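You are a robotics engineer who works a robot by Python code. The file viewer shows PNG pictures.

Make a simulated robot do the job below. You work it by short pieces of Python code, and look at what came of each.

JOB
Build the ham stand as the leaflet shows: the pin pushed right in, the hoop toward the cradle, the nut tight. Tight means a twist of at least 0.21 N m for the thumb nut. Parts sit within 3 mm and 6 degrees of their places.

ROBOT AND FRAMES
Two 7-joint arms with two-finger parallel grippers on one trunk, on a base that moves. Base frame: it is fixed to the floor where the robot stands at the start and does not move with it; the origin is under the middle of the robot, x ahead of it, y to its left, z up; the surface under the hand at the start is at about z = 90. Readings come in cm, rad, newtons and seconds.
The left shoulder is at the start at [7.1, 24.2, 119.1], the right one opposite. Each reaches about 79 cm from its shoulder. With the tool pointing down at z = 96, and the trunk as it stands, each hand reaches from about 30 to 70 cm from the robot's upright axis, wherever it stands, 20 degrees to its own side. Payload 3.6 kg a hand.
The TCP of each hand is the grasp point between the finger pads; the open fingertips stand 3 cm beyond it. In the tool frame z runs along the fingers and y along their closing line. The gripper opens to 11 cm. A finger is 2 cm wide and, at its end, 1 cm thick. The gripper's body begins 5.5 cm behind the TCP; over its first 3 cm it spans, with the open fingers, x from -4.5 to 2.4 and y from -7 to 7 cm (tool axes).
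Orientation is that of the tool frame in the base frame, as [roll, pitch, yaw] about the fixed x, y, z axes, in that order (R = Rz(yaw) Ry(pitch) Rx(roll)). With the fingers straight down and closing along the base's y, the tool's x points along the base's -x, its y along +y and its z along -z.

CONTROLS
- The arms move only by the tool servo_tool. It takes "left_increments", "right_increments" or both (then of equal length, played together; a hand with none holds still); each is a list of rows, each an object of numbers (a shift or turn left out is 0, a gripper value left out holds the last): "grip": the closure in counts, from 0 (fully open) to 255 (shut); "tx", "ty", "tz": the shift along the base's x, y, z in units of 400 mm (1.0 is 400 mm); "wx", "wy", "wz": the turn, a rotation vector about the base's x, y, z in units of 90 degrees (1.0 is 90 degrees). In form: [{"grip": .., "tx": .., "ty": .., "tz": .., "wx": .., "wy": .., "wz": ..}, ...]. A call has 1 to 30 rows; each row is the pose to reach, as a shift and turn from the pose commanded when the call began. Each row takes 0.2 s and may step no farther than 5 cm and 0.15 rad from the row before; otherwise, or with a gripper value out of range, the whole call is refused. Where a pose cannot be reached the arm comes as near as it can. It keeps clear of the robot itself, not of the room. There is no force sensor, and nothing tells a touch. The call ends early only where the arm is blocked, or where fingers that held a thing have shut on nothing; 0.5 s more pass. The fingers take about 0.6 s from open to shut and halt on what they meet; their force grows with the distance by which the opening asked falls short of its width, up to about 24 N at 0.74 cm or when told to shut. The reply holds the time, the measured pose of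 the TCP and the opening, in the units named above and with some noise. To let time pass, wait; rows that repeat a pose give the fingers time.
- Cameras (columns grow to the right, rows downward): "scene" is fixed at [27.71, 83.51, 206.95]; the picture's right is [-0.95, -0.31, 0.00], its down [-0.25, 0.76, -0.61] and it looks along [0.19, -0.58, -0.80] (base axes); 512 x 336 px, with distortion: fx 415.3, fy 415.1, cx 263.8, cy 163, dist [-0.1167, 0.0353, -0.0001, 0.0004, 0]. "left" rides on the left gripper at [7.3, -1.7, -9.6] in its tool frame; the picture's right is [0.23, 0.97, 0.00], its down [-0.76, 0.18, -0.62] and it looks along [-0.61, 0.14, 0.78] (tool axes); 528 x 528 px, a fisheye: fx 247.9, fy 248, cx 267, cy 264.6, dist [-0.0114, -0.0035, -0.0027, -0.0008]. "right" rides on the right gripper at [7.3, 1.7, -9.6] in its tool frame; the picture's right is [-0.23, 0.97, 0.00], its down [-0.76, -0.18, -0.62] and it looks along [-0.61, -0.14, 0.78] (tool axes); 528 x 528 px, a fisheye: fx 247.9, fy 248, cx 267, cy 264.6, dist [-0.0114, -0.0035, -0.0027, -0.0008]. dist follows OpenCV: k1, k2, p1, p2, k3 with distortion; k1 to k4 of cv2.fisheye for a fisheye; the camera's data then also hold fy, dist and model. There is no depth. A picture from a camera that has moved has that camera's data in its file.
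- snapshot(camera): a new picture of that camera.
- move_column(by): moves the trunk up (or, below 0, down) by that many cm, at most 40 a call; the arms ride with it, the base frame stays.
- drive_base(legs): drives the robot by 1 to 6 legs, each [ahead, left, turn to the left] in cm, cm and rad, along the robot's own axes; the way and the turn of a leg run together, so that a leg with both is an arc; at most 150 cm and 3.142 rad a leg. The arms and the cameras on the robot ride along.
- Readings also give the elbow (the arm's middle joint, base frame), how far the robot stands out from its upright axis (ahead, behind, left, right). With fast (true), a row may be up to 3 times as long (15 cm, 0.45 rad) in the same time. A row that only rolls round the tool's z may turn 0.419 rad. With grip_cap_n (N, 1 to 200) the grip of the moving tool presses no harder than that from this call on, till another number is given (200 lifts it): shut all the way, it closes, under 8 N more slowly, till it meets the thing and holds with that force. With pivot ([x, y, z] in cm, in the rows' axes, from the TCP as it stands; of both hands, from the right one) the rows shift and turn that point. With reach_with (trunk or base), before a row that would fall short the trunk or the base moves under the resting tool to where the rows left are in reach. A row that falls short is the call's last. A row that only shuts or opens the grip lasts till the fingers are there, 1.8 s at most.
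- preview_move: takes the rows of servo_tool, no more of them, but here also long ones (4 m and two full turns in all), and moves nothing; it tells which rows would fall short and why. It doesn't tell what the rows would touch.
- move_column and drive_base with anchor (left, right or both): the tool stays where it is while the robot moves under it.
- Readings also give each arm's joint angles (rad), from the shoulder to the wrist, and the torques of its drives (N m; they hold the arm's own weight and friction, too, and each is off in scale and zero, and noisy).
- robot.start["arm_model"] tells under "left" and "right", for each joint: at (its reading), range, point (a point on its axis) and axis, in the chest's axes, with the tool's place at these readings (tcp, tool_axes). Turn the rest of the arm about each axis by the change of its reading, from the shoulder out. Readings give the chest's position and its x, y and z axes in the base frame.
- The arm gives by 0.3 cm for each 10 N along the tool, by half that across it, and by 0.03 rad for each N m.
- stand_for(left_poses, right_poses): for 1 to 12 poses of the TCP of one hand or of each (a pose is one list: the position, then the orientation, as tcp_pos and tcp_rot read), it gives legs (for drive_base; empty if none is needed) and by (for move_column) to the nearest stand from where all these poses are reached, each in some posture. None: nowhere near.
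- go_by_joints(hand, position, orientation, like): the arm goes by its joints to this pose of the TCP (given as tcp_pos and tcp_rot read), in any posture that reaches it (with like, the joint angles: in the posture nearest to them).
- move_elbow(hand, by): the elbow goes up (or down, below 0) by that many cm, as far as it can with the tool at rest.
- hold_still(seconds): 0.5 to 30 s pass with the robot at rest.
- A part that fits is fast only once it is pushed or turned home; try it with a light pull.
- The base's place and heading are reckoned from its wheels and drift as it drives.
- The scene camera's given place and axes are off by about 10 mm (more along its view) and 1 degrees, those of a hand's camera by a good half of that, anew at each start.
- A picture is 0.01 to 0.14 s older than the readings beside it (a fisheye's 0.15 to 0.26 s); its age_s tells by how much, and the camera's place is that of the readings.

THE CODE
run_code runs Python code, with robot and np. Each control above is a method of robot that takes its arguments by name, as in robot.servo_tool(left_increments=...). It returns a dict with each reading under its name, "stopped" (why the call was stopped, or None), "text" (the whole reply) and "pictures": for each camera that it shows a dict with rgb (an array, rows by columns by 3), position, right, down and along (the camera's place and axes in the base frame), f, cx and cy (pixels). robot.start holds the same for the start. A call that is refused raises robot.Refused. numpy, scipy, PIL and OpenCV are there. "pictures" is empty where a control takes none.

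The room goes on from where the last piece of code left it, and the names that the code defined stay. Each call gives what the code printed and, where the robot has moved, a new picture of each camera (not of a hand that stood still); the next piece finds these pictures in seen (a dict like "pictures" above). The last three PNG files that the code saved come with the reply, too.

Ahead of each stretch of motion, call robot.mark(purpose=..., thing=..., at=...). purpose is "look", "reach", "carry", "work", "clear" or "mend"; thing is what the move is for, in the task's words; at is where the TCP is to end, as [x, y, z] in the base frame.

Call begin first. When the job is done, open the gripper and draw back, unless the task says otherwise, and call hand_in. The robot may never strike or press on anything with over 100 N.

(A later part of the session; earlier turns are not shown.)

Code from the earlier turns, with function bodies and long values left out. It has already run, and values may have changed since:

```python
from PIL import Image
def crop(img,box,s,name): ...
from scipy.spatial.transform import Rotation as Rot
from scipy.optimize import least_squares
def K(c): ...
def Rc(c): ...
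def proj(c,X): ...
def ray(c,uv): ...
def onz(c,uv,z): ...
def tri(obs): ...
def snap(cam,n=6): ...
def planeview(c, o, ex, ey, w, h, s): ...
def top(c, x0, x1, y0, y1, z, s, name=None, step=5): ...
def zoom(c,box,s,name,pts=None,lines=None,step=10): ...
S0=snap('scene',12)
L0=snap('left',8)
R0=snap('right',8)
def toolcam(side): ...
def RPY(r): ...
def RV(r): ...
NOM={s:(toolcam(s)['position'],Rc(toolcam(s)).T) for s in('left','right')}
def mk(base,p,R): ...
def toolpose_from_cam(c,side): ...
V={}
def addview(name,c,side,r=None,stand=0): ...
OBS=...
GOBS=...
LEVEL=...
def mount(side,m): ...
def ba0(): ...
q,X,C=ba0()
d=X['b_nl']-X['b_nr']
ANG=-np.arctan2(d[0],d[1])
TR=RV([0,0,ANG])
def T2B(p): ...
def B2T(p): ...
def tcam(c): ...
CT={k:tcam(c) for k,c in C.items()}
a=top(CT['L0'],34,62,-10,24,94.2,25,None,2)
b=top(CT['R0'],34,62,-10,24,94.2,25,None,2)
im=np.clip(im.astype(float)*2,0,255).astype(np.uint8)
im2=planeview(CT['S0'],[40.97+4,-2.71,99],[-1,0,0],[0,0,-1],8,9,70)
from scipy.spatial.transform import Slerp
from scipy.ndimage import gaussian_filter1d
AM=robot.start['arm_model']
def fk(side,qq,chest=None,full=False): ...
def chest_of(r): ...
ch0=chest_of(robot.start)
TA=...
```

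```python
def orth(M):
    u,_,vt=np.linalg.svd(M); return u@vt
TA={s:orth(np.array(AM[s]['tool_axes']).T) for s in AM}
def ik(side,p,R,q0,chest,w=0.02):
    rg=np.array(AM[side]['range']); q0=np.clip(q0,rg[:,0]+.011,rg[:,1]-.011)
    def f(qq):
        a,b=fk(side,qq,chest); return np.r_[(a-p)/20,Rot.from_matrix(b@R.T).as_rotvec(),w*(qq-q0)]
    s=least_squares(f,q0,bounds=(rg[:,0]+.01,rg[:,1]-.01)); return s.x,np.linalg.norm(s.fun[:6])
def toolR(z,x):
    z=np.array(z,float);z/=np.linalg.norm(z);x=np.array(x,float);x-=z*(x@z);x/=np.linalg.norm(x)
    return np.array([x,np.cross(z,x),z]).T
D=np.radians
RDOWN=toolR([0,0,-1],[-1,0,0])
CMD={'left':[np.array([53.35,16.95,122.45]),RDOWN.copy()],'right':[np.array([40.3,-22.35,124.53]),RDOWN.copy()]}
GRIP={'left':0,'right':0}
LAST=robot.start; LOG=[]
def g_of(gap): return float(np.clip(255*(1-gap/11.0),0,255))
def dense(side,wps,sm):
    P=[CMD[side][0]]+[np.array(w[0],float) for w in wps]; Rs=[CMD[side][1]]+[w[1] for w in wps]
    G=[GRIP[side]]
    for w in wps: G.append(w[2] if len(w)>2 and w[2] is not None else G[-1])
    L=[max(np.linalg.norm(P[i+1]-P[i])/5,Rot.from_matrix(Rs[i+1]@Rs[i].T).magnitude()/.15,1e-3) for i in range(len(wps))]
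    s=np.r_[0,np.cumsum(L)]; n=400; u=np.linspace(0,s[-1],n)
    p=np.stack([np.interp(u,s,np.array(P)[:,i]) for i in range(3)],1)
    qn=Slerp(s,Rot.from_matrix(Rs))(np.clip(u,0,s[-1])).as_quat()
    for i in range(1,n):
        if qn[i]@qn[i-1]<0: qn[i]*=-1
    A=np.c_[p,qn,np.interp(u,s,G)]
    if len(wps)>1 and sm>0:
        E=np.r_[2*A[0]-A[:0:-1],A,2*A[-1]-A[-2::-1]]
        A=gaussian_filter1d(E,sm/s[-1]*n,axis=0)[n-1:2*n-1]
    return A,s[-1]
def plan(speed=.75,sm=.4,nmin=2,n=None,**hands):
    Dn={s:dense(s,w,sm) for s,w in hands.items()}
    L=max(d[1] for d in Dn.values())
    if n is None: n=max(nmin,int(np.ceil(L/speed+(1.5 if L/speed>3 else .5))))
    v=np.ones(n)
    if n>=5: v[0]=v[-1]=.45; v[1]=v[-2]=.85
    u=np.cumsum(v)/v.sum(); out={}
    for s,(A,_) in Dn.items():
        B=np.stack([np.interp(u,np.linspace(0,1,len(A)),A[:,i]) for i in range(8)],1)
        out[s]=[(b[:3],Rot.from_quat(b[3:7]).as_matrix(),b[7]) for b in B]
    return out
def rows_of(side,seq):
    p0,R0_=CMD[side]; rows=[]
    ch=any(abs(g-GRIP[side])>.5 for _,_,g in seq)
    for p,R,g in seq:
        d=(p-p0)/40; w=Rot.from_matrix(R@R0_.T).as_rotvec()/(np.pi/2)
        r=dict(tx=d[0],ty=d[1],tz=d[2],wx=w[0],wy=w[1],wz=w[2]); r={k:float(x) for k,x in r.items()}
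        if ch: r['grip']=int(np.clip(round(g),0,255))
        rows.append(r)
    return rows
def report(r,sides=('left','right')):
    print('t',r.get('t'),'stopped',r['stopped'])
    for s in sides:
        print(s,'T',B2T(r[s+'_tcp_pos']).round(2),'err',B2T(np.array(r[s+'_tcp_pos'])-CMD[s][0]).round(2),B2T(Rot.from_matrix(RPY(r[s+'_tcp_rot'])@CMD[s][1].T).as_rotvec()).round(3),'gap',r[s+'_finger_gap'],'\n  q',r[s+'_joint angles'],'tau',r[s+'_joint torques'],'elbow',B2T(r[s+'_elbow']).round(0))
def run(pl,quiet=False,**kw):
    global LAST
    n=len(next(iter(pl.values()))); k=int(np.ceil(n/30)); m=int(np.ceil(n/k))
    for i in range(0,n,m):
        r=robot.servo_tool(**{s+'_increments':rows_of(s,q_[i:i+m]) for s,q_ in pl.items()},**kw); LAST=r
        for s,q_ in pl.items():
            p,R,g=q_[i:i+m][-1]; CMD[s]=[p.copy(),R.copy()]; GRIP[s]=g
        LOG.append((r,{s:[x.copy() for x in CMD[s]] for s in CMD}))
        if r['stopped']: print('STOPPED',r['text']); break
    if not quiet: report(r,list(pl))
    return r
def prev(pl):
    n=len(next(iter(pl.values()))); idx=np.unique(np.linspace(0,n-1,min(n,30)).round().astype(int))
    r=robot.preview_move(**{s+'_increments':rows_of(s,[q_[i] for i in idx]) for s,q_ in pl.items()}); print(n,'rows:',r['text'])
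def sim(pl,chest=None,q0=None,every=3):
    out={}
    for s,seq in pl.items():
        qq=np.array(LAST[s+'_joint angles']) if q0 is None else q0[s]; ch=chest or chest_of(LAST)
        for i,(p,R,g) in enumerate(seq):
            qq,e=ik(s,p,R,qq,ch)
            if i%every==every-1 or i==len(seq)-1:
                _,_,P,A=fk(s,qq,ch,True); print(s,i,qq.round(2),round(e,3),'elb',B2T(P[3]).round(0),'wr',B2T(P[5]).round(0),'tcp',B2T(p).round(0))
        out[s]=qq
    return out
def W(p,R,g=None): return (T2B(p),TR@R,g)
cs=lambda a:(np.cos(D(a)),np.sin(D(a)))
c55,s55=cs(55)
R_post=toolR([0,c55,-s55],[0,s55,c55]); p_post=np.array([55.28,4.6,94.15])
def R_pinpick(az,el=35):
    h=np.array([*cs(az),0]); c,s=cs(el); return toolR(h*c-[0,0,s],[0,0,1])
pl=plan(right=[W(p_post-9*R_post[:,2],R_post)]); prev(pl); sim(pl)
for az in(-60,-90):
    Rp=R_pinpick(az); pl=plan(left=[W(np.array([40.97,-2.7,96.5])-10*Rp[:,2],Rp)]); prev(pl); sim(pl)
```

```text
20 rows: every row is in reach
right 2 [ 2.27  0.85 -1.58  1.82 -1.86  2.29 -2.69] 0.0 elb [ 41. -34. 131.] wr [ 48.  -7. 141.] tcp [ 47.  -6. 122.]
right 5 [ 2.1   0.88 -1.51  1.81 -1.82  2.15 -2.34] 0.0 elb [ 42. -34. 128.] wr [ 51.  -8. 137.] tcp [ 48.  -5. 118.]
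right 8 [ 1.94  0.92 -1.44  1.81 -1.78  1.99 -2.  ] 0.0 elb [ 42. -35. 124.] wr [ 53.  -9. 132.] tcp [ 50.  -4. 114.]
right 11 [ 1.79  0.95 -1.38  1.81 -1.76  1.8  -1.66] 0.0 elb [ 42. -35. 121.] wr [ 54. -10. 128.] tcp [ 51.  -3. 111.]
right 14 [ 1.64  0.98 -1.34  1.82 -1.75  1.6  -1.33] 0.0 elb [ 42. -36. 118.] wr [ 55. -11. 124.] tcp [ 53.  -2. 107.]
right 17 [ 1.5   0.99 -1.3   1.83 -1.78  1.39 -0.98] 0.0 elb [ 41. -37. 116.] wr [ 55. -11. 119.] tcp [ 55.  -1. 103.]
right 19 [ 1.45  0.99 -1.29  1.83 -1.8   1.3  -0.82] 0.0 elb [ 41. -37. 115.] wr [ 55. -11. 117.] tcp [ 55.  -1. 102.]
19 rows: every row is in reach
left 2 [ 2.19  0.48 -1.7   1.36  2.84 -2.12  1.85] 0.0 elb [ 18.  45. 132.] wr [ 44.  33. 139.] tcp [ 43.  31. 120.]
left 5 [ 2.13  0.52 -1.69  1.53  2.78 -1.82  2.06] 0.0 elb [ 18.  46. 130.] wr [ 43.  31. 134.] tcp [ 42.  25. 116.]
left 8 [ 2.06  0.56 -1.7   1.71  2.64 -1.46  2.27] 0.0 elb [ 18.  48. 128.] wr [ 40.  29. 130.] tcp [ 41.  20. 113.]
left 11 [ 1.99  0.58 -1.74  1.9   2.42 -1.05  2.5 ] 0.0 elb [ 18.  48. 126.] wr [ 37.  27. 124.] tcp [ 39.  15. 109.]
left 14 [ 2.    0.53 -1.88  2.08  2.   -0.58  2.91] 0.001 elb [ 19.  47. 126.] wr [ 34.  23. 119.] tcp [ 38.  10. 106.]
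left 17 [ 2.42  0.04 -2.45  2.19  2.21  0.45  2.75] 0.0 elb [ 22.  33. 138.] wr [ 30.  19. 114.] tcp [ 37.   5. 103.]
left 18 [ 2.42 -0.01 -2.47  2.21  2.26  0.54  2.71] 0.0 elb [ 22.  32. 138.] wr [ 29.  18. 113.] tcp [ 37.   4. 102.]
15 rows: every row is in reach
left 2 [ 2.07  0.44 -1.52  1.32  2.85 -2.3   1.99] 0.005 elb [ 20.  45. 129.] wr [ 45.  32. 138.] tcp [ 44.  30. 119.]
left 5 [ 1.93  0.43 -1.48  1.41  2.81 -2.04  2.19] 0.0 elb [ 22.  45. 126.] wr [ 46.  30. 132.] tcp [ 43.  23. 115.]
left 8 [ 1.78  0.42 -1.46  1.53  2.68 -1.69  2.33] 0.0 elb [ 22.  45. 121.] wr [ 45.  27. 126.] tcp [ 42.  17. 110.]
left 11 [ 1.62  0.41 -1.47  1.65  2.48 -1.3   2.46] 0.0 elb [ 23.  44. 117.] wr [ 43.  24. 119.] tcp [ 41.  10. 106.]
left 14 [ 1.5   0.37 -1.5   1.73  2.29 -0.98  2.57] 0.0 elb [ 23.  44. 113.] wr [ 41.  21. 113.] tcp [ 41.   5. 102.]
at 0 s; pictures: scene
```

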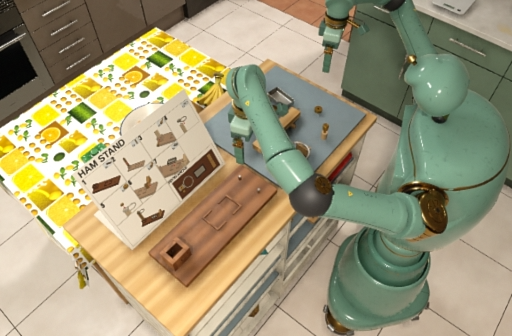

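```python
Rp=R_pinpick(-90); pin_c=np.array([40.97,-2.7,96.5])
robot.mark(purpose='reach',thing='pin',at=T2B(pin_c-2*Rp[:,2]).round(1).tolist())
r=run(plan(left=[W(pin_c-8*Rp[:,2],Rp,g_of(6))]))
def look(name,side,n=5):
    c=snap(side,n); addview(name,c,side,LAST,STAND)
    if side!='scene':
        v=V[name]; v['cmd']=[x.copy() for x in CMD[side]]; v['fk']=fk(side,LAST[side+'_joint angles'],chest_of(LAST))
        print(name,'cam-cmd (tool axes)',((v['p']-CMD[side][0])@v['R']).round(2),'(T)',B2T(v['p']-CMD[side][0]).round(2),B2T(Rot.from_matrix(v['R']@CMD[side][1].T).as_rotvec()).round(4),'cam-read',((v['p']-v['pr'])@v['R']).round(2),'fk-cmd',B2T(v['fk'][0]-CMD[side][0]).round(2))
    return c
STAND=0
L1=look('L1','left');R1=look('R1','right');S1=look('S1','scene')
print(r['text'])
zoom(L1,(170,130,370,300),6,'a.png')
zoom(S1,(240,70,360,190),8,'b.png')
```

```text
t 3.6 stopped None
left T [ 40.92   3.72 101.12] err [-0.05 -0.13  0.03] [-0.    -0.001 -0.003] gap 5.91 
  q [1.583, 0.332, -1.632, 1.717, 2.335, -0.841, 2.485] tau [16.52, -0.28, 7.03, 0.76, 0.43, 0.52, 0.11] elbow [ 24.  42. 115.]
L1 cam-cmd (tool axes) [ 0.   -0.05 -0.09] (T) [0.05 0.07 0.05] [ 0.0017  0.0017 -0.0041] cam-read [-0.1  -0.1  -0.18] fk-cmd [ 0.05 -0.09  0.03]
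R1 cam-cmd (tool axes) [ 0.05 -0.1   0.  ] (T) [-0.02 -0.11 -0.  ] [-0.0001  0.0005  0.    ] cam-read [ 0.15 -0.14  0.05] fk-cmd [0.08 0.02 0.07]
t: 3.6
left_tcp_pos: [39.65, -10.78, 101.12]
left_tcp_rot: [-3.139, -0.96, -1.932]
left_finger_gap: 5.91
left_joint angles: [1.583, 0.332, -1.632, 1.717, 2.335, -0.841, 2.485]
left_joint torques: [16.52, -0.28, 7.03, 0.76, 0.43, 0.52, 0.11]
left_elbow: [37.06, 31.53, 114.92]
right_tcp_pos: [40.4, -22.31, 124.58]
right_tcp_rot: [-3.141, -0.001, -3.141]
right_finger_gap: 10.99
right_joint angles: [2.403, 0.819, -1.639, 1.824, -1.883, 2.374, -2.957]
right_joint torques: [10.19, -2.79, 4.86, -4.08, 0.13, -0.18, 0.01]
right_elbow: [25.12, -45.21, 133.59]
left joints allow a turn about the tool's z of: [6.109, -0.873]
trunk travel left (down, up): [-30.7, 45.6]
robot x, y, heading: [-0.07, 0.05, 0.002]
stands out: [51.2, 27.0, 37.2, 51.6]
chest position: [5.26, -0.09, 119.24]
chest axes: [[0.9898, 0.0, -0.1425], [0.0, 1.0, 0.0001], [0.1425, -0.0001, 0.9898]]
at 4 s; pictures: scene, left, a.png, b.png
```

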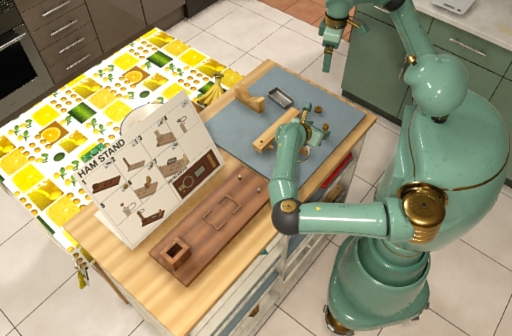

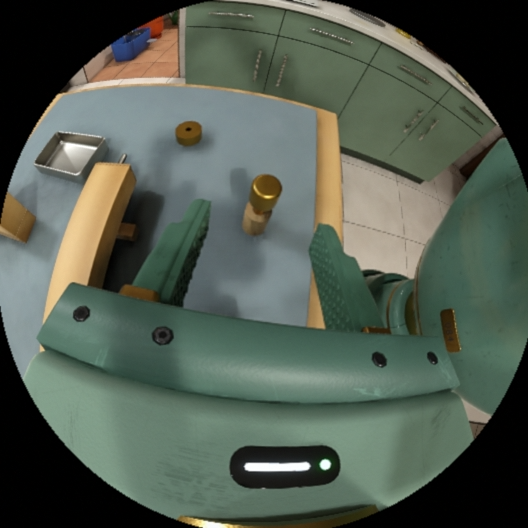

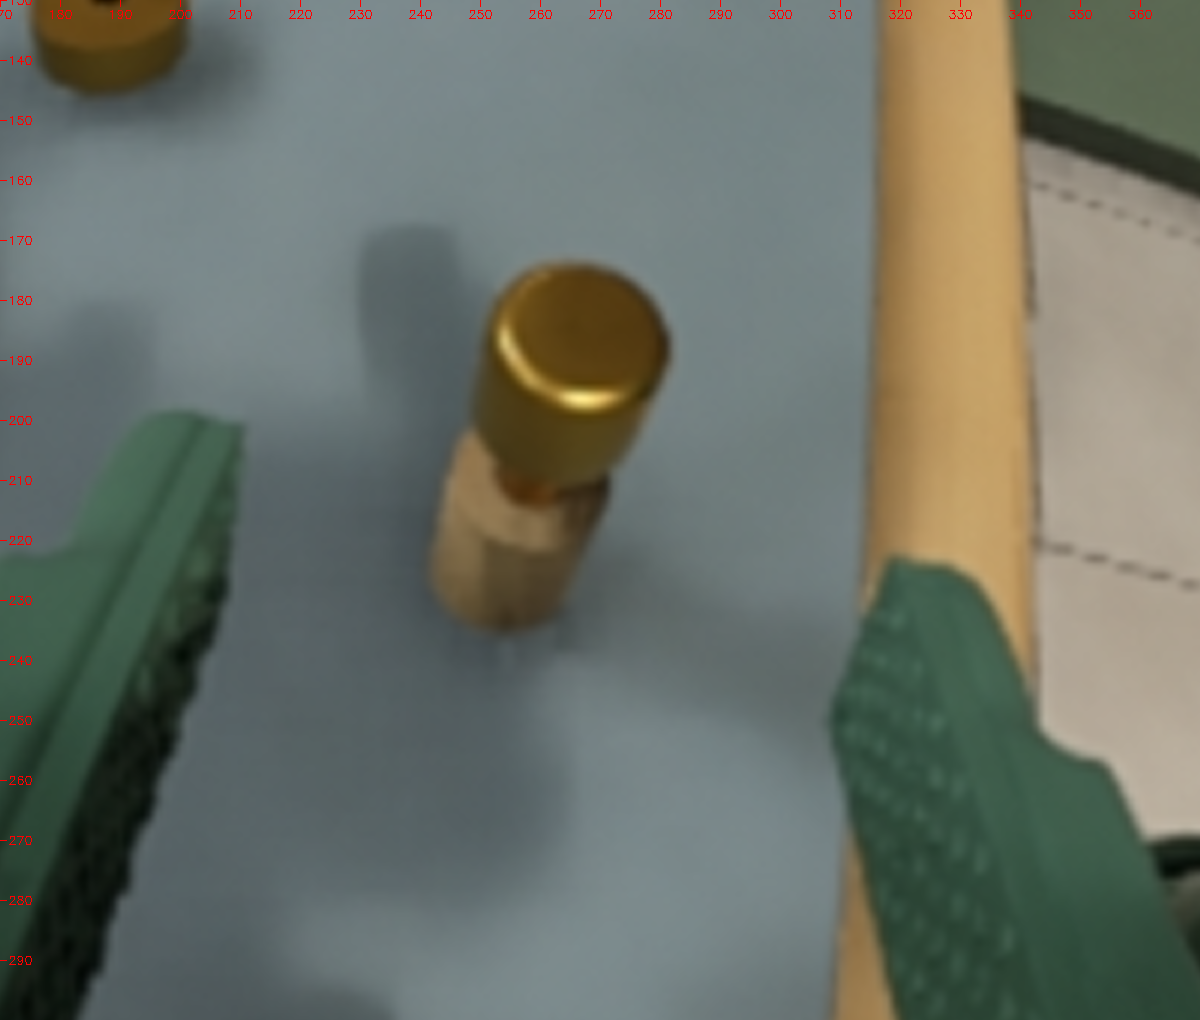

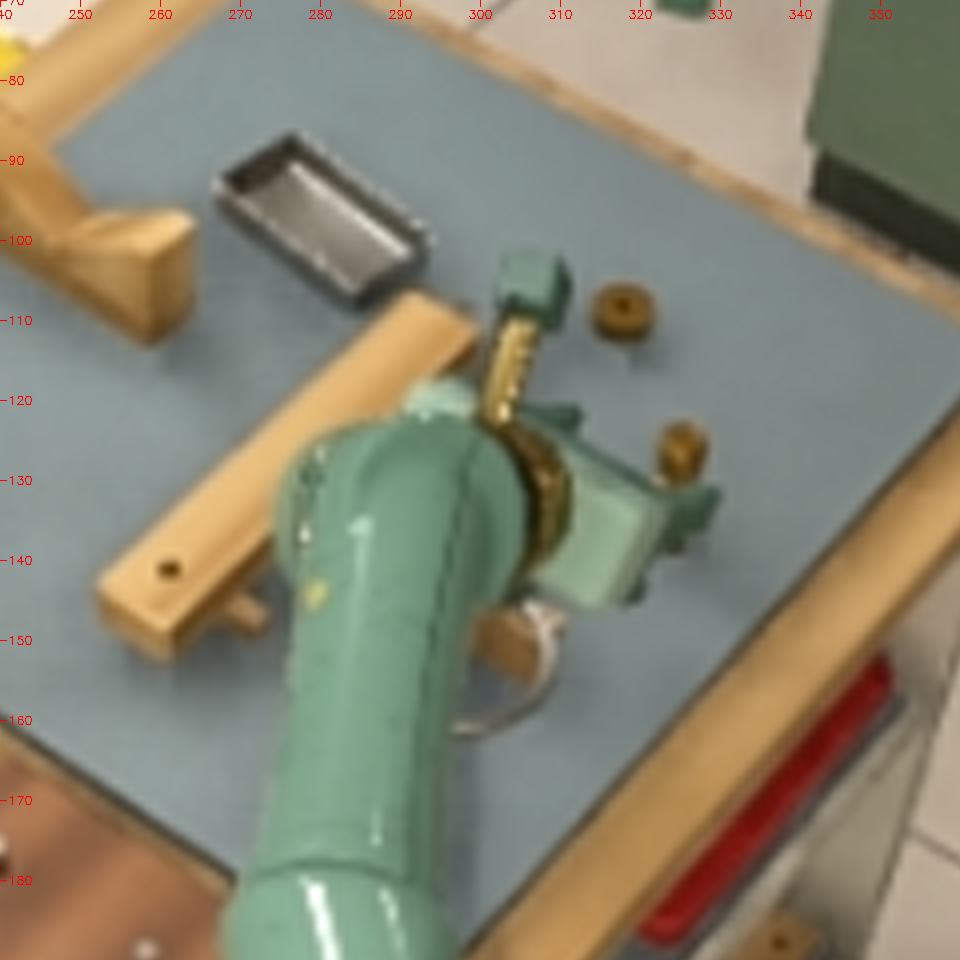

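```python
zoom(L1,(0,80,220,260),6,'a.png')
zoom(L1,(235,100,345,245),8,'b.png')
zoom(R1,(280,60,460,230),6.5,'c.png')
```

```text
at 4 s; pictures: a.png, b.png, c.png
```

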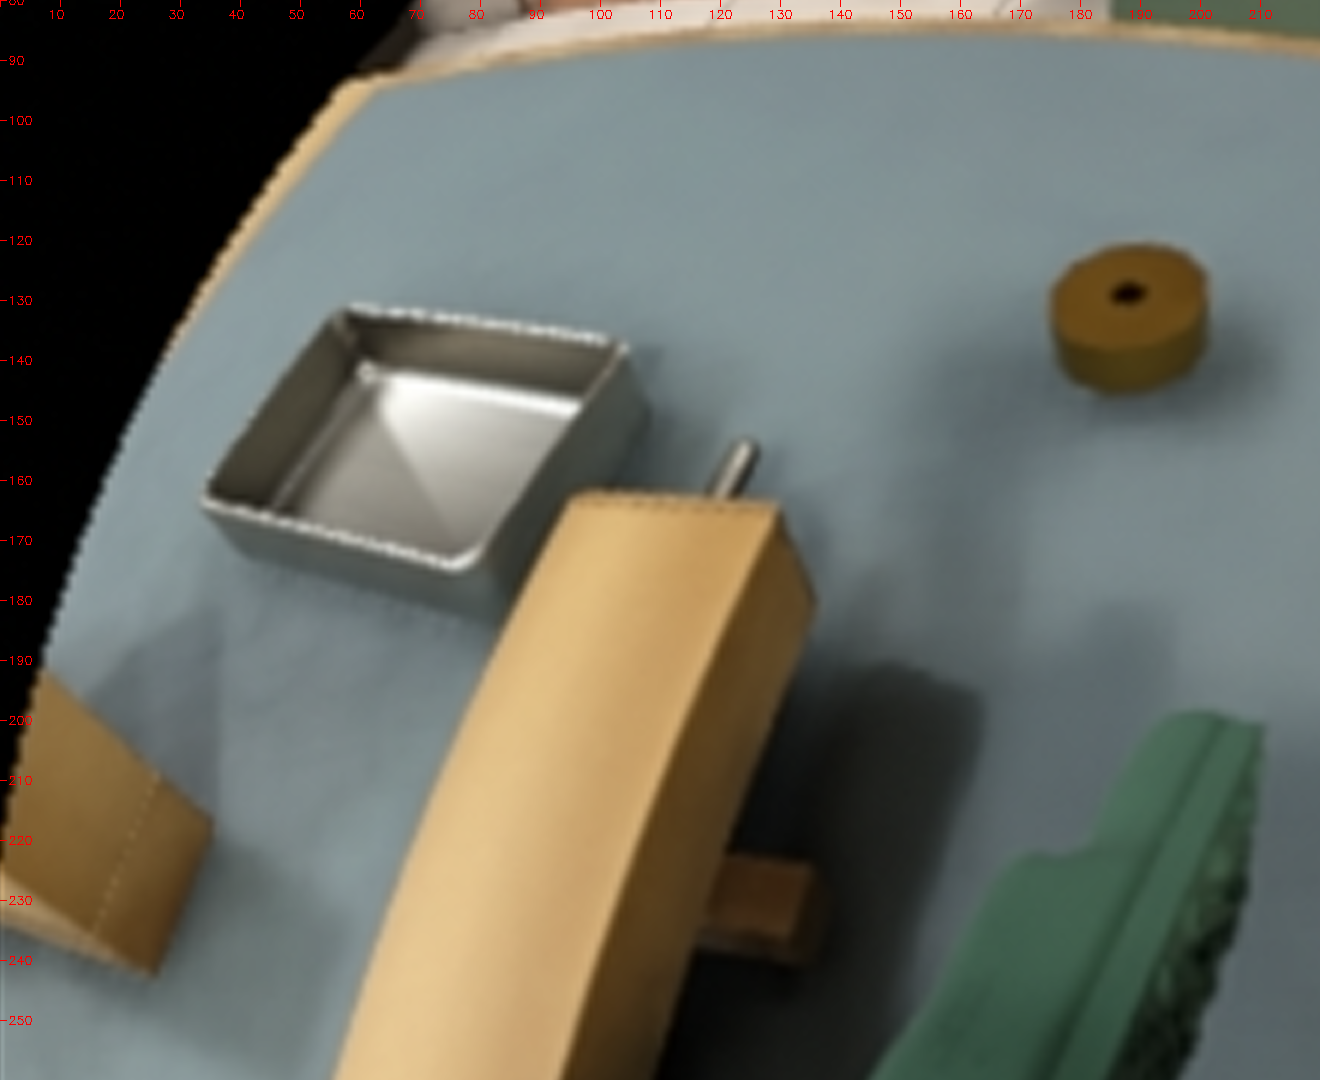

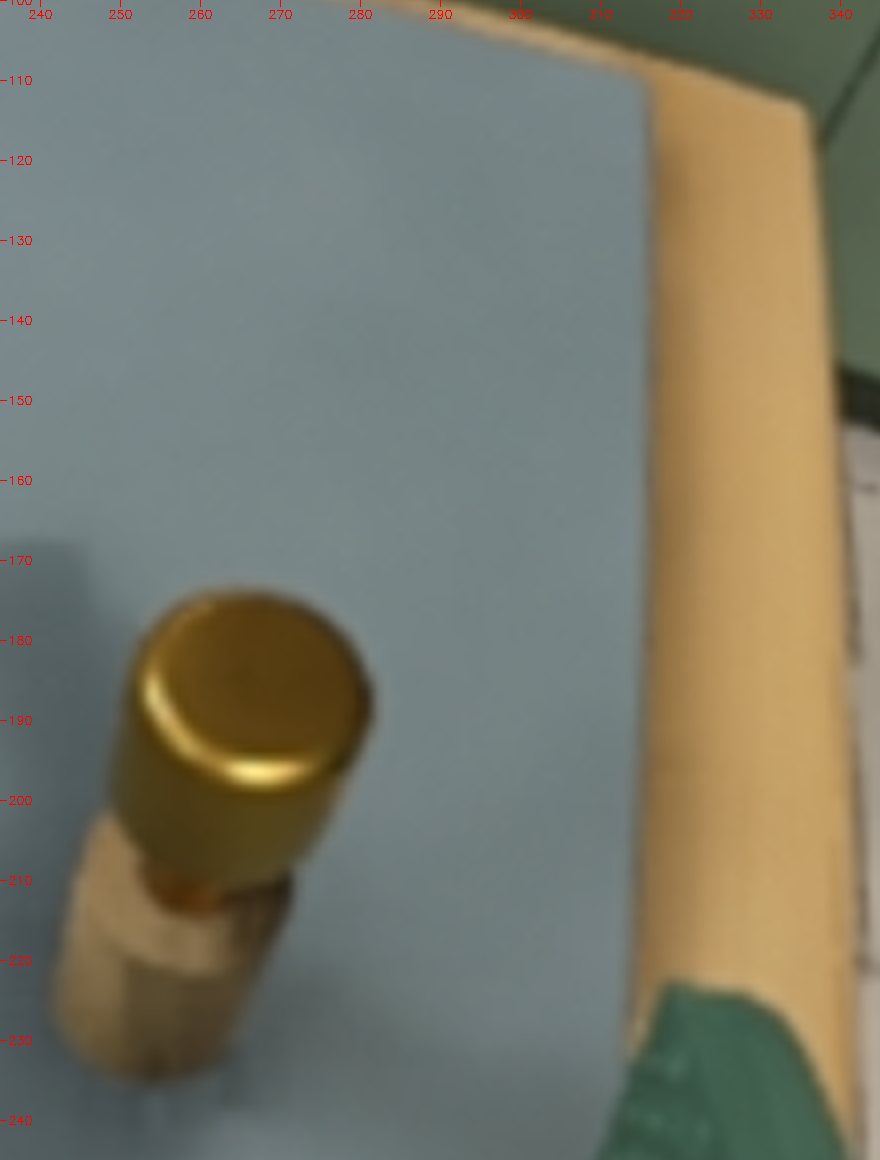

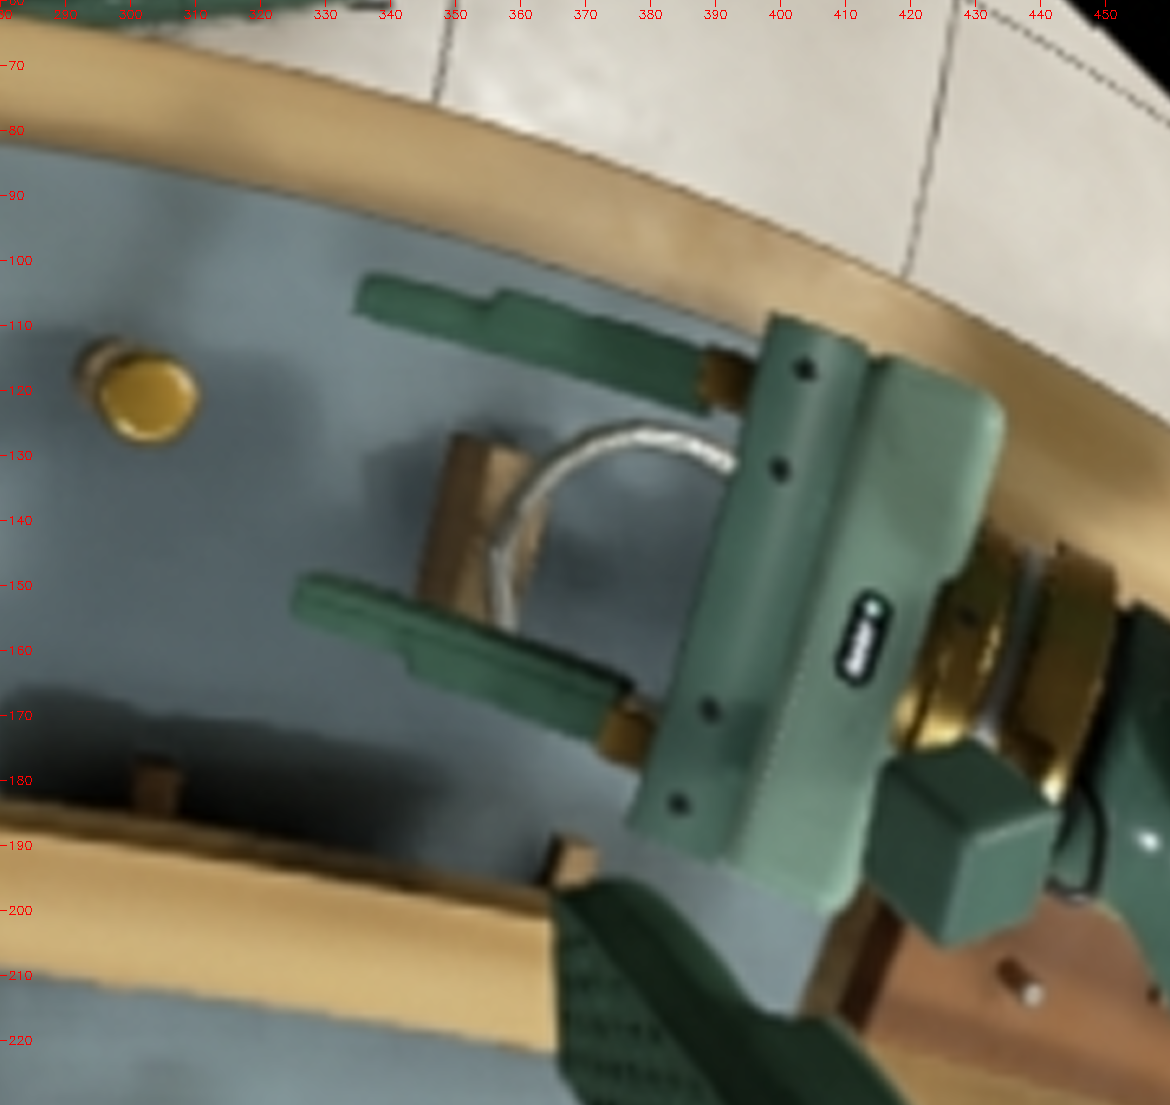

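```python
def addobs(view,d):
    for k,uv in d.items(): OBS.setdefault(k,{})[view]=uv
addobs('L1',dict(nut=(188,128.8),pin=(267,185.2),mat_nr=(316.2,109.8),tab_nr=(336,113),post_tn=(129.6,163.6),post_tf=(95.3,162),crad_bl=(26,243),crad_br=(35.8,216.7),post_bn=(136.2,180),
  tray_nr=(105,137.5),tray_fr=(56.7,130.8),tray_fl=(33,163.3),tray_nl=(78,175),mat_fr=(62.5,95)))
addobs('R0',dict(crad_br=(289.5,241.8),post_bn=(275.7,182.5)))
addobs('S0',dict(crad_bl=(258.7,113.3),mat_fr=(275.3,65),post_hole=(261.1,141.1)))
addobs('L0',dict(post_hole=(127.8,149.4)))
LEVEL[3]+=['crad_br','mat_fr'];LEVEL[4]+=['post_hole']
GO=[] # (view, handview, feature, uv)
for s,vn in(('left','L0'),('right','R0')):
    for f,uv in zip(['t+-','t--','t++','t-+'],GOBS[s]['tips']): GO.append((vn,vn,f,uv))
    for f,uv in zip(['so-','si-','si+','so+'],GOBS[s]['scr']): GO.append((vn,vn,f,uv))
GO+=[('L1','L1','t+-',(210.8,200.5)),('L1','L1','t++',(318.3,222.3)),('L1','L1','t-+',(308,249.5)),
('R0','L1','so+',(403.7,116.8)),('R0','L1','si+',(399.8,132.1)),('R0','L1','si-',(389.1,169.2)),('R0','L1','so-',(384.3,183.7)),('R0','L1','t++',(334.2,108))]
V['L0']['cmd']=[np.array([53.35,16.95,122.45]),RDOWN];V['R0']['cmd']=[np.array([40.3,-22.35,124.53]),RDOWN]
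def prior(v): return (v['p']+v['pr']+v['cmd'][0])/3,v['R']
SOL={}; EXTRA=[]
SIG={k:1. for k in OBS if k.startswith('tray')}
def gpt(f,g,gap):
    a,zt,sx,y1,y2,sz,dg=g; sg=lambda ch:1 if ch=='+' else -1
    if f[0]=='t': return np.array([a*sg(f[1]),(gap/2+dg)*sg(f[2]),zt])
    return np.array([sx,(y1 if f[1]=='i' else y2)*sg(f[2]),sz])
def standT(q,st):
    if st==0: return np.zeros(3),np.eye(3)
    d=q.get('st%d'%st,np.zeros(3)); R=RV([0,0,d[2]]); c=STC[st]
    return np.r_[d[:2],0]+c-R@c,R
STC={}
def toolof(k,q=None):
    q=SOL if q is None else q
    v=V[k]; p,R=prior(v); d=q.get('v'+k,np.zeros(6)); t,Q=standT(q,v['stand'])
    return Q@(p+d[:3])+t,Q@RV(d[3:])@R
def camof(k,q=None):
    q=SOL if q is None else q
    v=V[k]
    if v['side']=='scene': return mk(v['c'],S0['position']+q['scene'][:3],RV(q['scene'][3:])@Rc(S0).T)
    p,R=toolof(k,q); a,B=mount(v['side'],q[v['side']]); return mk(v['c'],p+R@a,R@B)
def cT(k): return tcam(camof(k))
def ba(show=True):
    names=[n for n in OBS if len(OBS[n])>1]; views=sorted({v for n in names for v in OBS[n]}|{g[0] for g in GO}|{g[1] for g in GO})
    init=dict(left=q['left'],right=q['right'],scene=q['scene'],g=np.r_[q['g'][:6],0])
    for k in views:
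        if V[k]['side']!='scene':
            init['v'+k]=np.zeros(6)
            if V[k]['stand']: init['st%d'%V[k]['stand']]=np.zeros(3)
    for n in names: init['X'+n]=SOL['X'+n] if 'X'+n in SOL else tri([(V[v]['c'],uv) for v,uv in OBS[n].items()])[0]
    for k in init:
        if k in SOL: init[k]=SOL[k]
    ks=list(init); off=np.r_[0,np.cumsum([len(init[k]) for k in ks])]
    un=lambda x:{k:x[off[i]:off[i+1]] for i,k in enumerate(ks)}
    VN={k:[n for n in names if k in OBS[n]] for k in views}
    def res(x,show=False):
        s=un(x); r=[]; C={k:camof(k,s) for k in views}
        for k in views:
            ns=VN[k]
            if ns:
                e=proj(C[k],[s['X'+n] for n in ns])-np.array([OBS[n][k] for n in ns]); r+=list((e/np.array([SIG.get(n,.45) for n in ns])[:,None]).ravel())
                if show: print(k,'rms %.2f'%np.sqrt((e**2).mean()),{n:a.round(1).tolist() for n,a in zip(ns,e) if abs(a).max()>.8},s.get('v'+k,np.zeros(1)).round(3))
            if 'v'+k in s: r+=list(s['v'+k][:3]/.08)+list(s['v'+k][3:]/.0025)
        for k,h,f,uv in GO:
            p,R=toolof(h,s); e=proj(C[k],p+R@gpt(f,s['g'],V[h]['gap']))-uv; r+=list(e/.45)
            if show and abs(e).max()>.8: print(k,h,f,e.round(1))
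        for sd in('left','right'): r+=list(s[sd][:3]/.45)+list(s[sd][3:]/.008)
        r+=list(s['scene'][:3]/1.)+list(s['scene'][3:]/.015)+[(s['g'][0]-1)/.1,(s['g'][1]-3)/.3,s['g'][6]/.05]
        for k in s:
            if k.startswith('st'): r+=list(s[k]/[2,2,.05])
        for g in LEVEL:
            z=np.array([s['X'+n][2] for n in g if 'X'+n in s]); r+=list((z-z.mean())/.02)
        for f in EXTRA: r+=list(f(s))
        return np.array(r)
    o=least_squares(res,np.concatenate([init[k] for k in ks]),loss='soft_l1',f_scale=2,x_scale='jac',max_nfev=25,ftol=1e-5); res(o.x,show); SOL.update(un(o.x))
    if show:
        for k in ks:
            if k[0] not in 'vX': print(k,SOL[k].round(4))
def XT(n): return B2T(SOL['X'+n])
np.set_printoptions(suppress=True,linewidth=160)
import time;t=time.time();ba();print(time.time()-t)
for n in OBS: print(n,XT(n).round(2),end='; ')
def circ(c,r,ax=(0,0,1),n=24):
    ax=np.array(ax,float);ax/=np.linalg.norm(ax); a=np.cross(ax,[.3,.9,.1]);a/=np.linalg.norm(a);b=np.cross(ax,a); t=np.linspace(0,2*np.pi,n+1)
    return np.asarray(c,float)+r*(np.cos(t)[:,None]*a+np.sin(t)[:,None]*b)
pt=XT('pin'); zm=XT('mat_nr')[2]
Ls=[circ(pt-[0,0,.15],1.1),circ(pt-[0,0,1.85],1.1),circ([pt[0],pt[1],zm],1.1),circ([pt[0],pt[1],zm+3],1.1),circ([pt[0],pt[1],zm+3],.4)]
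a=zoom(cT('L1'),(235,165,295,245),11,None,lines=Ls);b=zoom(cT('R0'),(285,100,315,140),22,None,lines=Ls);Image.fromarray(np.hstack([a,b])).save('a.png')
```

```text
L0 rms 0.30 {'crad_bl': [0.9, -0.4], 'tray_nl': [-0.4, 0.9]} [-0.051  0.012  0.035 -0.001  0.002  0.   ]
L1 rms 0.22 {'tray_nl': [0.8, 0.4]} [ 0.003 -0.059 -0.09   0.001 -0.    -0.001]
R0 rms 0.37 {'fr_nr': [-0.1, 1.0], 'fr_fl': [-0.9, 0.4], 'so_nr': [0.1, 1.3]} [ 0.045  0.055  0.054  0.    -0.    -0.002]
S0 rms 0.29 {} [0.]
left [-0.6322  0.3541  0.4698 -0.0047  0.0051  0.0014]
right [ 0.0812 -0.6269 -0.3664 -0.0049 -0.0018  0.0004]
scene [ 0.4754 -1.9712 -1.124   0.0136  0.0147  0.0039]
g [ 0.9576  2.99    2.2908  2.5181  4.5854 -6.384   0.069 ]
4.183747053146362
peg_n [43.67 30.78 94.1 ]; peg_f [51.68 30.76 94.1 ]; b_nr [39.81 26.09 92.18]; b_nl [39.85 67.64 92.18]; b_fl [55.61 67.81 92.18]; b_fr [55.25 26.05 92.18]; fr_nr [44.57 38.47 92.87]; fr_fr [50.75 38.48 92.87]; fr_nl [44.67 49.15 92.87]; fr_fl [50.75 49.06 92.87]; mat_nl [35.   23.83 90.89]; mat_nr [ 34.91 -22.98  90.89]; tab_nr [ 31.22 -25.56  89.76]; hoop_hole [42.95 18.38 95.4 ]; post_tn [53.1  -5.03 94.52]; post_tf [57.1  -5.01 94.52]; nut [ 49.71 -12.    92.64]; pin [40.87 -2.69 97.57]; sock [47.82 63.43 97.2 ]; so_nr [45.06 60.03 97.19]; so_nl [45.16 66.69 97.19]; so_nr_b [45.19 60.16 92.19]; si_nr [46.47 61.4  97.2 ]; si_nl [46.55 65.43 97.19]; crad_nl [66.08  3.18 97.09]; crad_nr [66.03 -0.03 97.09]; crad_bl [66.19  3.21 90.9 ]; crad_fl [78.13  2.84 97.09]; tray_nl [59.81 -4.37 92.95]; tray_fl [69.55 -6.02 92.95]; tray_fr [ 68.73 -11.28  92.95]; tray_nr [59.12 -9.63 92.95]; crad_br [66.06  0.04 90.9 ]; post_bn [52.96 -4.78 92.26]; mat_fr [ 78.33 -22.94  90.89]; post_hole [55.15 15.26 94.52];
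at 4 s; pictures: a.png
```

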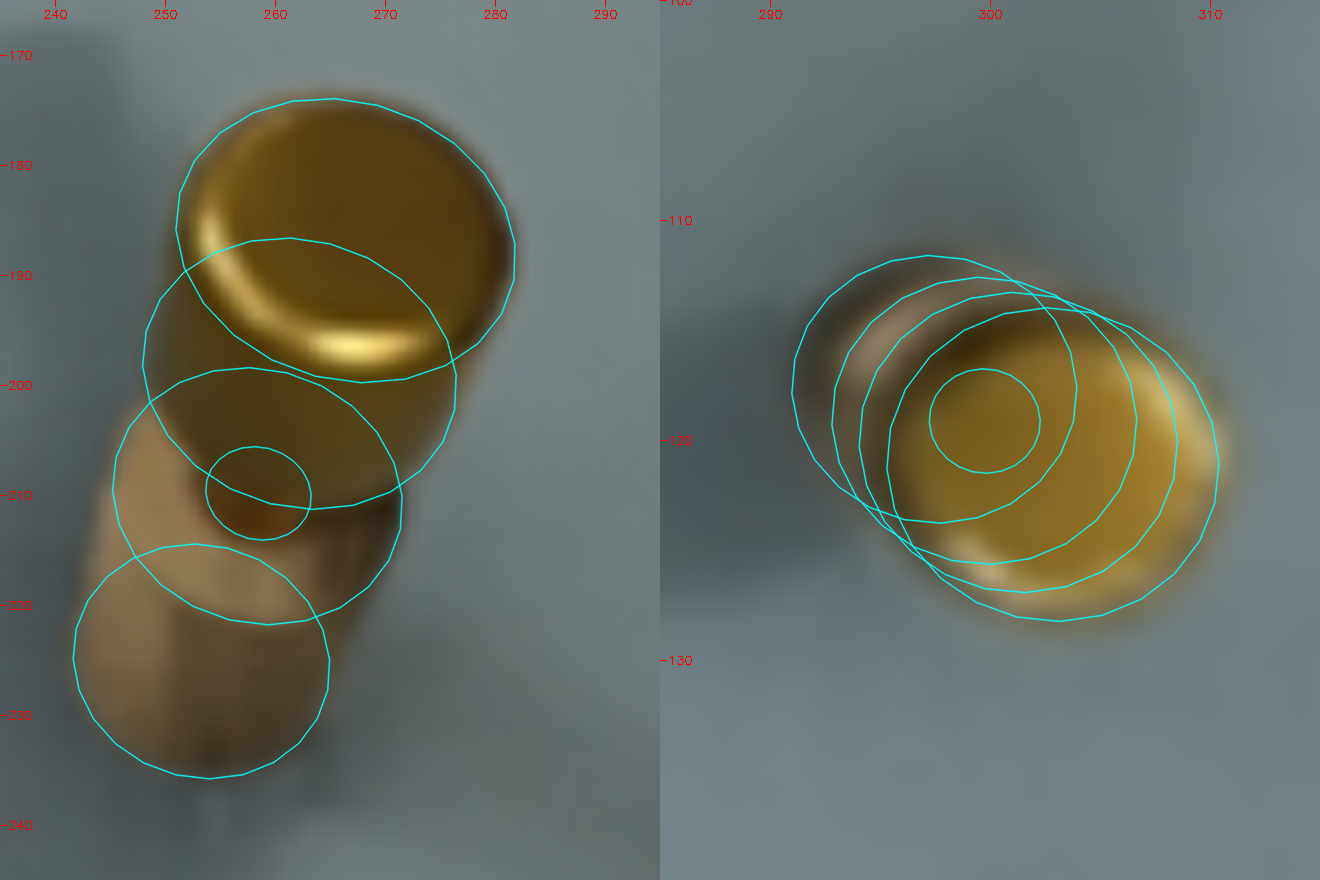

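```python
p_pin=np.array([40.87,-0.97,98.3])
r=run(plan(left=[W(p_pin,Rp,g_of(3.6))],speed=.35),quiet=True)
def grip(side,g,**kw): return run({side:[(CMD[side][0],CMD[side][1],g)]},**kw)
r=grip('left',255)
L2=look('L2','left');R2=look('R2','right')
zoom(cT('L2'),(215,210,315,310),9,'a.png',lines=Ls)
zoom(R2,(270,80,400,210),7,'b.png')
```

```text
t 6.1 stopped None
left T [40.81 -1.03 98.3 ] err [-0.06 -0.06  0.  ] [ 0.003  0.004 -0.   ] gap 2.09 
  q [1.546, 0.197, -1.684, 1.653, 2.234, -0.74, 2.517] tau [16.2, -1.15, 7.72, 0.57, 0.36, 0.58, 0.15] elbow [ 26.  39. 113.]
L2 cam-cmd (tool axes) [ 0.08 -0.08 -0.04] (T) [ 0.08 -0.01  0.09] [ 0.0033  0.0039 -0.0003] cam-read [ 0.04 -0.14 -0.09] fk-cmd [-0.03 -0.15  0.01]
R2 cam-cmd (tool axes) [ 0.05 -0.1   0.  ] (T) [-0.02 -0.11 -0.  ] [-0.      0.0005 -0.0001] cam-read [ 0.15 -0.14  0.04] fk-cmd [0.08 0.03 0.07]
at 6 s; pictures: scene, left, a.png, b.png
```

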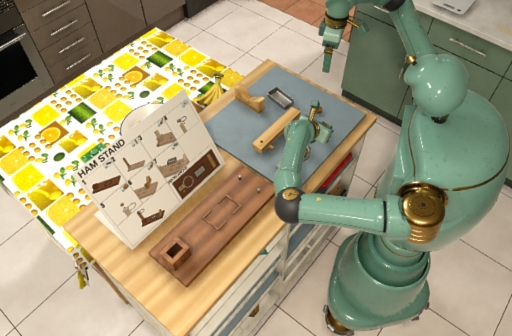

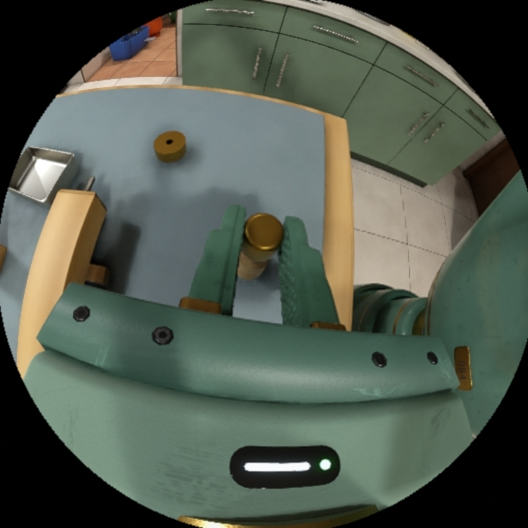

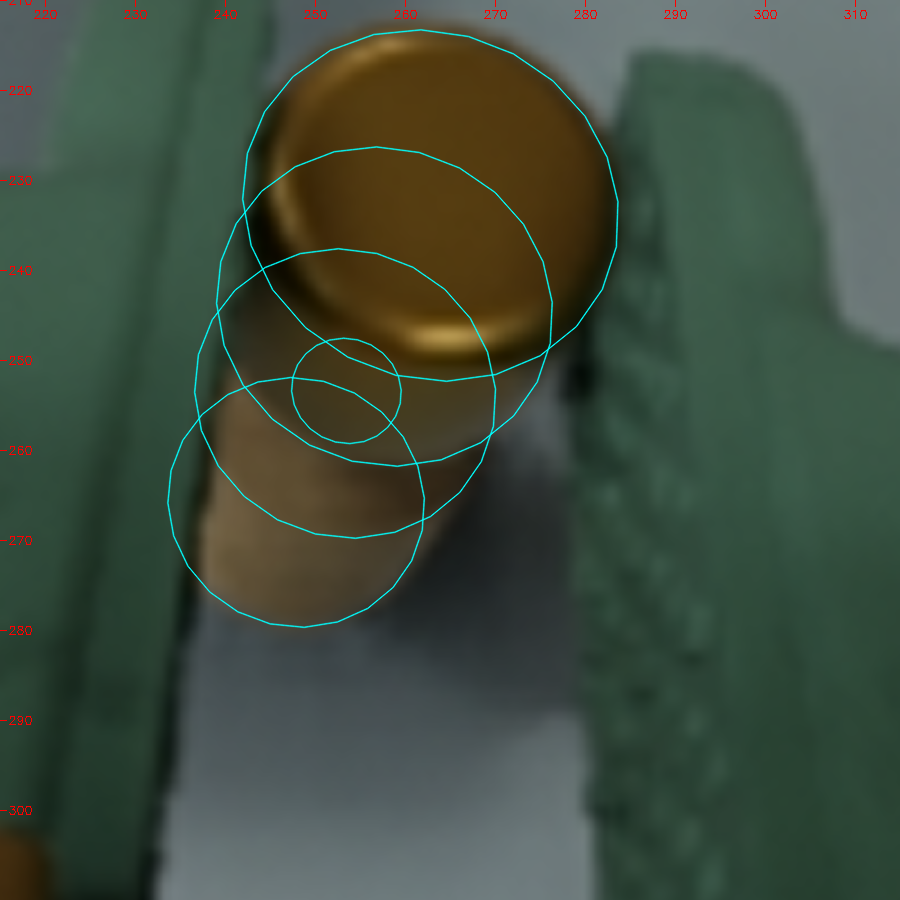

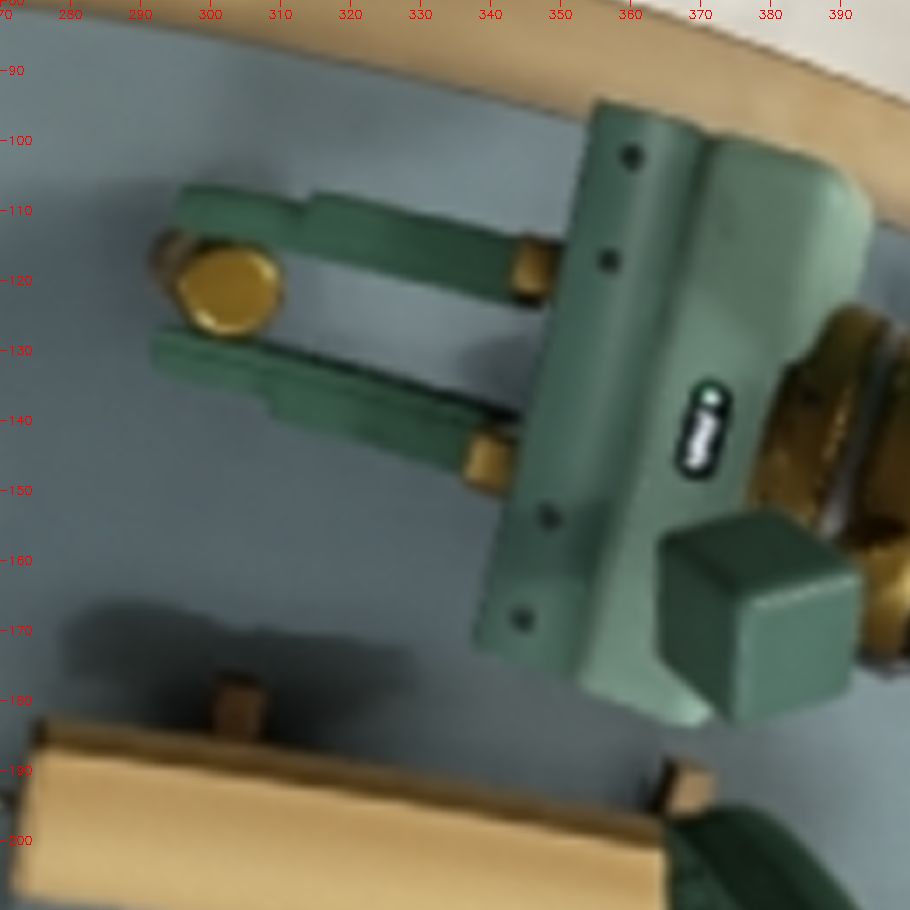

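```python
addobs('L2',dict(pin=(263.7,229.7)))
GO+=[('R0','L2','so+',(360.1,102.4)),('R0','L2','si+',(357.1,117.3)),('R0','L2','si-',(348.5,153.9)),('R0','L2','so-',(344.7,168.6)),('L2','L2','t++',(284.8,215.3))]
def cat(*pls):
    out={}
    for p in pls:
        for s in p: out.setdefault(s,[]).extend(p[s])
    return out
def chain(side,segs):
    keep=([x.copy() for x in CMD[side]],GRIP[side]); out=[]
    for wps,kw in segs:
        s=plan(**{side:wps},**kw)[side]; out+=s; CMD[side]=[s[-1][0],s[-1][1]]; GRIP[side]=s[-1][2]
    CMD[side],GRIP[side]=keep
    return {side:out}
pl=chain('left',[([W(p_pin+[0,0,3.6],Rp)],dict(n=3)),([W(p_pin+[0,0.3,7],Rp),W([40,39,107],R_pinpick(-72))],dict(speed=.8,sm=.3))])
prev(pl); sim(pl)
robot.mark(purpose='carry',thing='pin',at=T2B([40,39,107]).round(1).tolist())
r=run(pl)
L3=look('L3','left')
p_post=np.array([55.1,4.6,94.4])
robot.mark(purpose='reach',thing='post',at=T2B(p_post).round(1).tolist())
r=run(plan(right=[W(p_post-8*R_post[:,2],R_post,g_of(6.5))]))
R3=look('R3','right')
zoom(L3,(215,205,315,305),9,'a.png')
```

```text
16 rows: every row is in reach
left 2 [ 1.62  0.21 -1.66  1.69  2.27 -0.76  2.57] 0.0 elb [ 26.  39. 116.] wr [ 41.  15. 113.] tcp [ 41.  -1. 102.]
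left 5 [ 1.68  0.37 -1.61  1.79  2.35 -0.83  2.59] 0.0 elb [ 24.  44. 118.] wr [ 40.  20. 116.] tcp [ 41.   4. 106.]
left 8 [ 1.66  0.67 -1.57  1.86  2.47 -0.96  2.5 ] 0.0 elb [ 17.  50. 118.] wr [ 39.  31. 117.] tcp [ 41.  16. 106.]
left 11 [ 1.63  0.9  -1.51  1.79  2.64 -1.16  2.37] 0.0 elb [ 11.  54. 117.] wr [ 37.  42. 117.] tcp [ 40.  27. 106.]
left 14 [ 1.63  1.04 -1.49  1.6   2.81 -1.38  2.28] 0.0 elb [  7.  55. 118.] wr [ 35.  52. 118.] tcp [ 40.  37. 107.]
left 15 [ 1.63  1.05 -1.48  1.56  2.84 -1.42  2.27] 0.0 elb [  6.  55. 118.] wr [ 35.  54. 118.] tcp [ 40.  39. 107.]
STOPPED t: 9.1
left_tcp_pos: [48.49, 15.73, 106.81]
left_tcp_rot: [-3.138, -0.965, -1.676]
left_finger_gap: 0.0
left_joint angles: [1.6, 0.979, -1.463, 1.724, 2.709, -1.262, 2.342]
left_joint torques: [14.35, -0.11, 6.72, -0.34, 0.71, 0.35, 0.14]
left_elbow: [26.8, 48.61, 117.2]
right_tcp_pos: [40.26, -22.25, 124.62]
right_tcp_rot: [-3.141, -0.001, -3.141]
right_finger_gap: 10.99
right_joint angles: [2.402, 0.819, -1.637, 1.826, -1.883, 2.374, -2.957]
right_joint torques: [10.61, -3.36, 4.49, -4.04, 0.07, -0.11, -0.05]
right_elbow: [25.12, -45.21, 133.59]
left joints allow a turn about the tool's z of: [6.283, -0.698]
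trunk travel left (down, up): [-30.6, 45.7]
robot x, y, heading: [-0.07, 0.05, 0.002]
stands out: [56.1, 27.0, 55.3, 51.6]
chest position: [5.04, 0.05, 119.39]
chest axes: [[0.9898, -0.0001, -0.1424], [0.0001, 1.0, -0.0005], [0.1424, 0.0005, 0.9898]]
stopped in row 14 (left hand): the held thing left the tool; the commanded pose is now the measured one
t 9.1 stopped stopped in row 14 (left hand): the held thing left the tool; the commanded pose is now the measured one
left T [ 39.96  31.65 106.81] err [-0.04 -7.35 -0.19] [-0.004 -0.003 -0.06 ] gap 0.0 
  q [1.6, 0.979, -1.463, 1.724, 2.709, -1.262, 2.342] tau [14.35, -0.11, 6.72, -0.34, 0.71, 0.35, 0.14] elbow [  8.  55. 117.]
L3 cam-cmd (tool axes) [3.99 1.69 5.97] (T) [ 0.16 -7.38 -0.14] [-0.002  -0.0017 -0.0613] cam-read [ 0.09 -0.19  0.04] fk-cmd [-0.17 -7.47 -0.13]
t 14.1 stopped None
right T [ 55.09   0.32 101.09] err [-0.01  0.31  0.14] [ 0.004 -0.    -0.002] gap 6.5 
  q [1.421, 0.976, -1.265, 1.834, -1.831, 1.302, -0.798] tau [12.95, 1.59, 6.45, 0.13, 0.32, -0.52, -0.06] elbow [ 42. -36. 114.]
R3 cam-cmd (tool axes) [ 0.12  0.03 -0.03] (T) [0.03 0.08 0.09] [ 0.0006  0.0015 -0.0008] cam-read [-0.21  0.04 -0.09] fk-cmd [-0.1   0.13  0.28]
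at 14 s; pictures: scene, right, left, a.png
```

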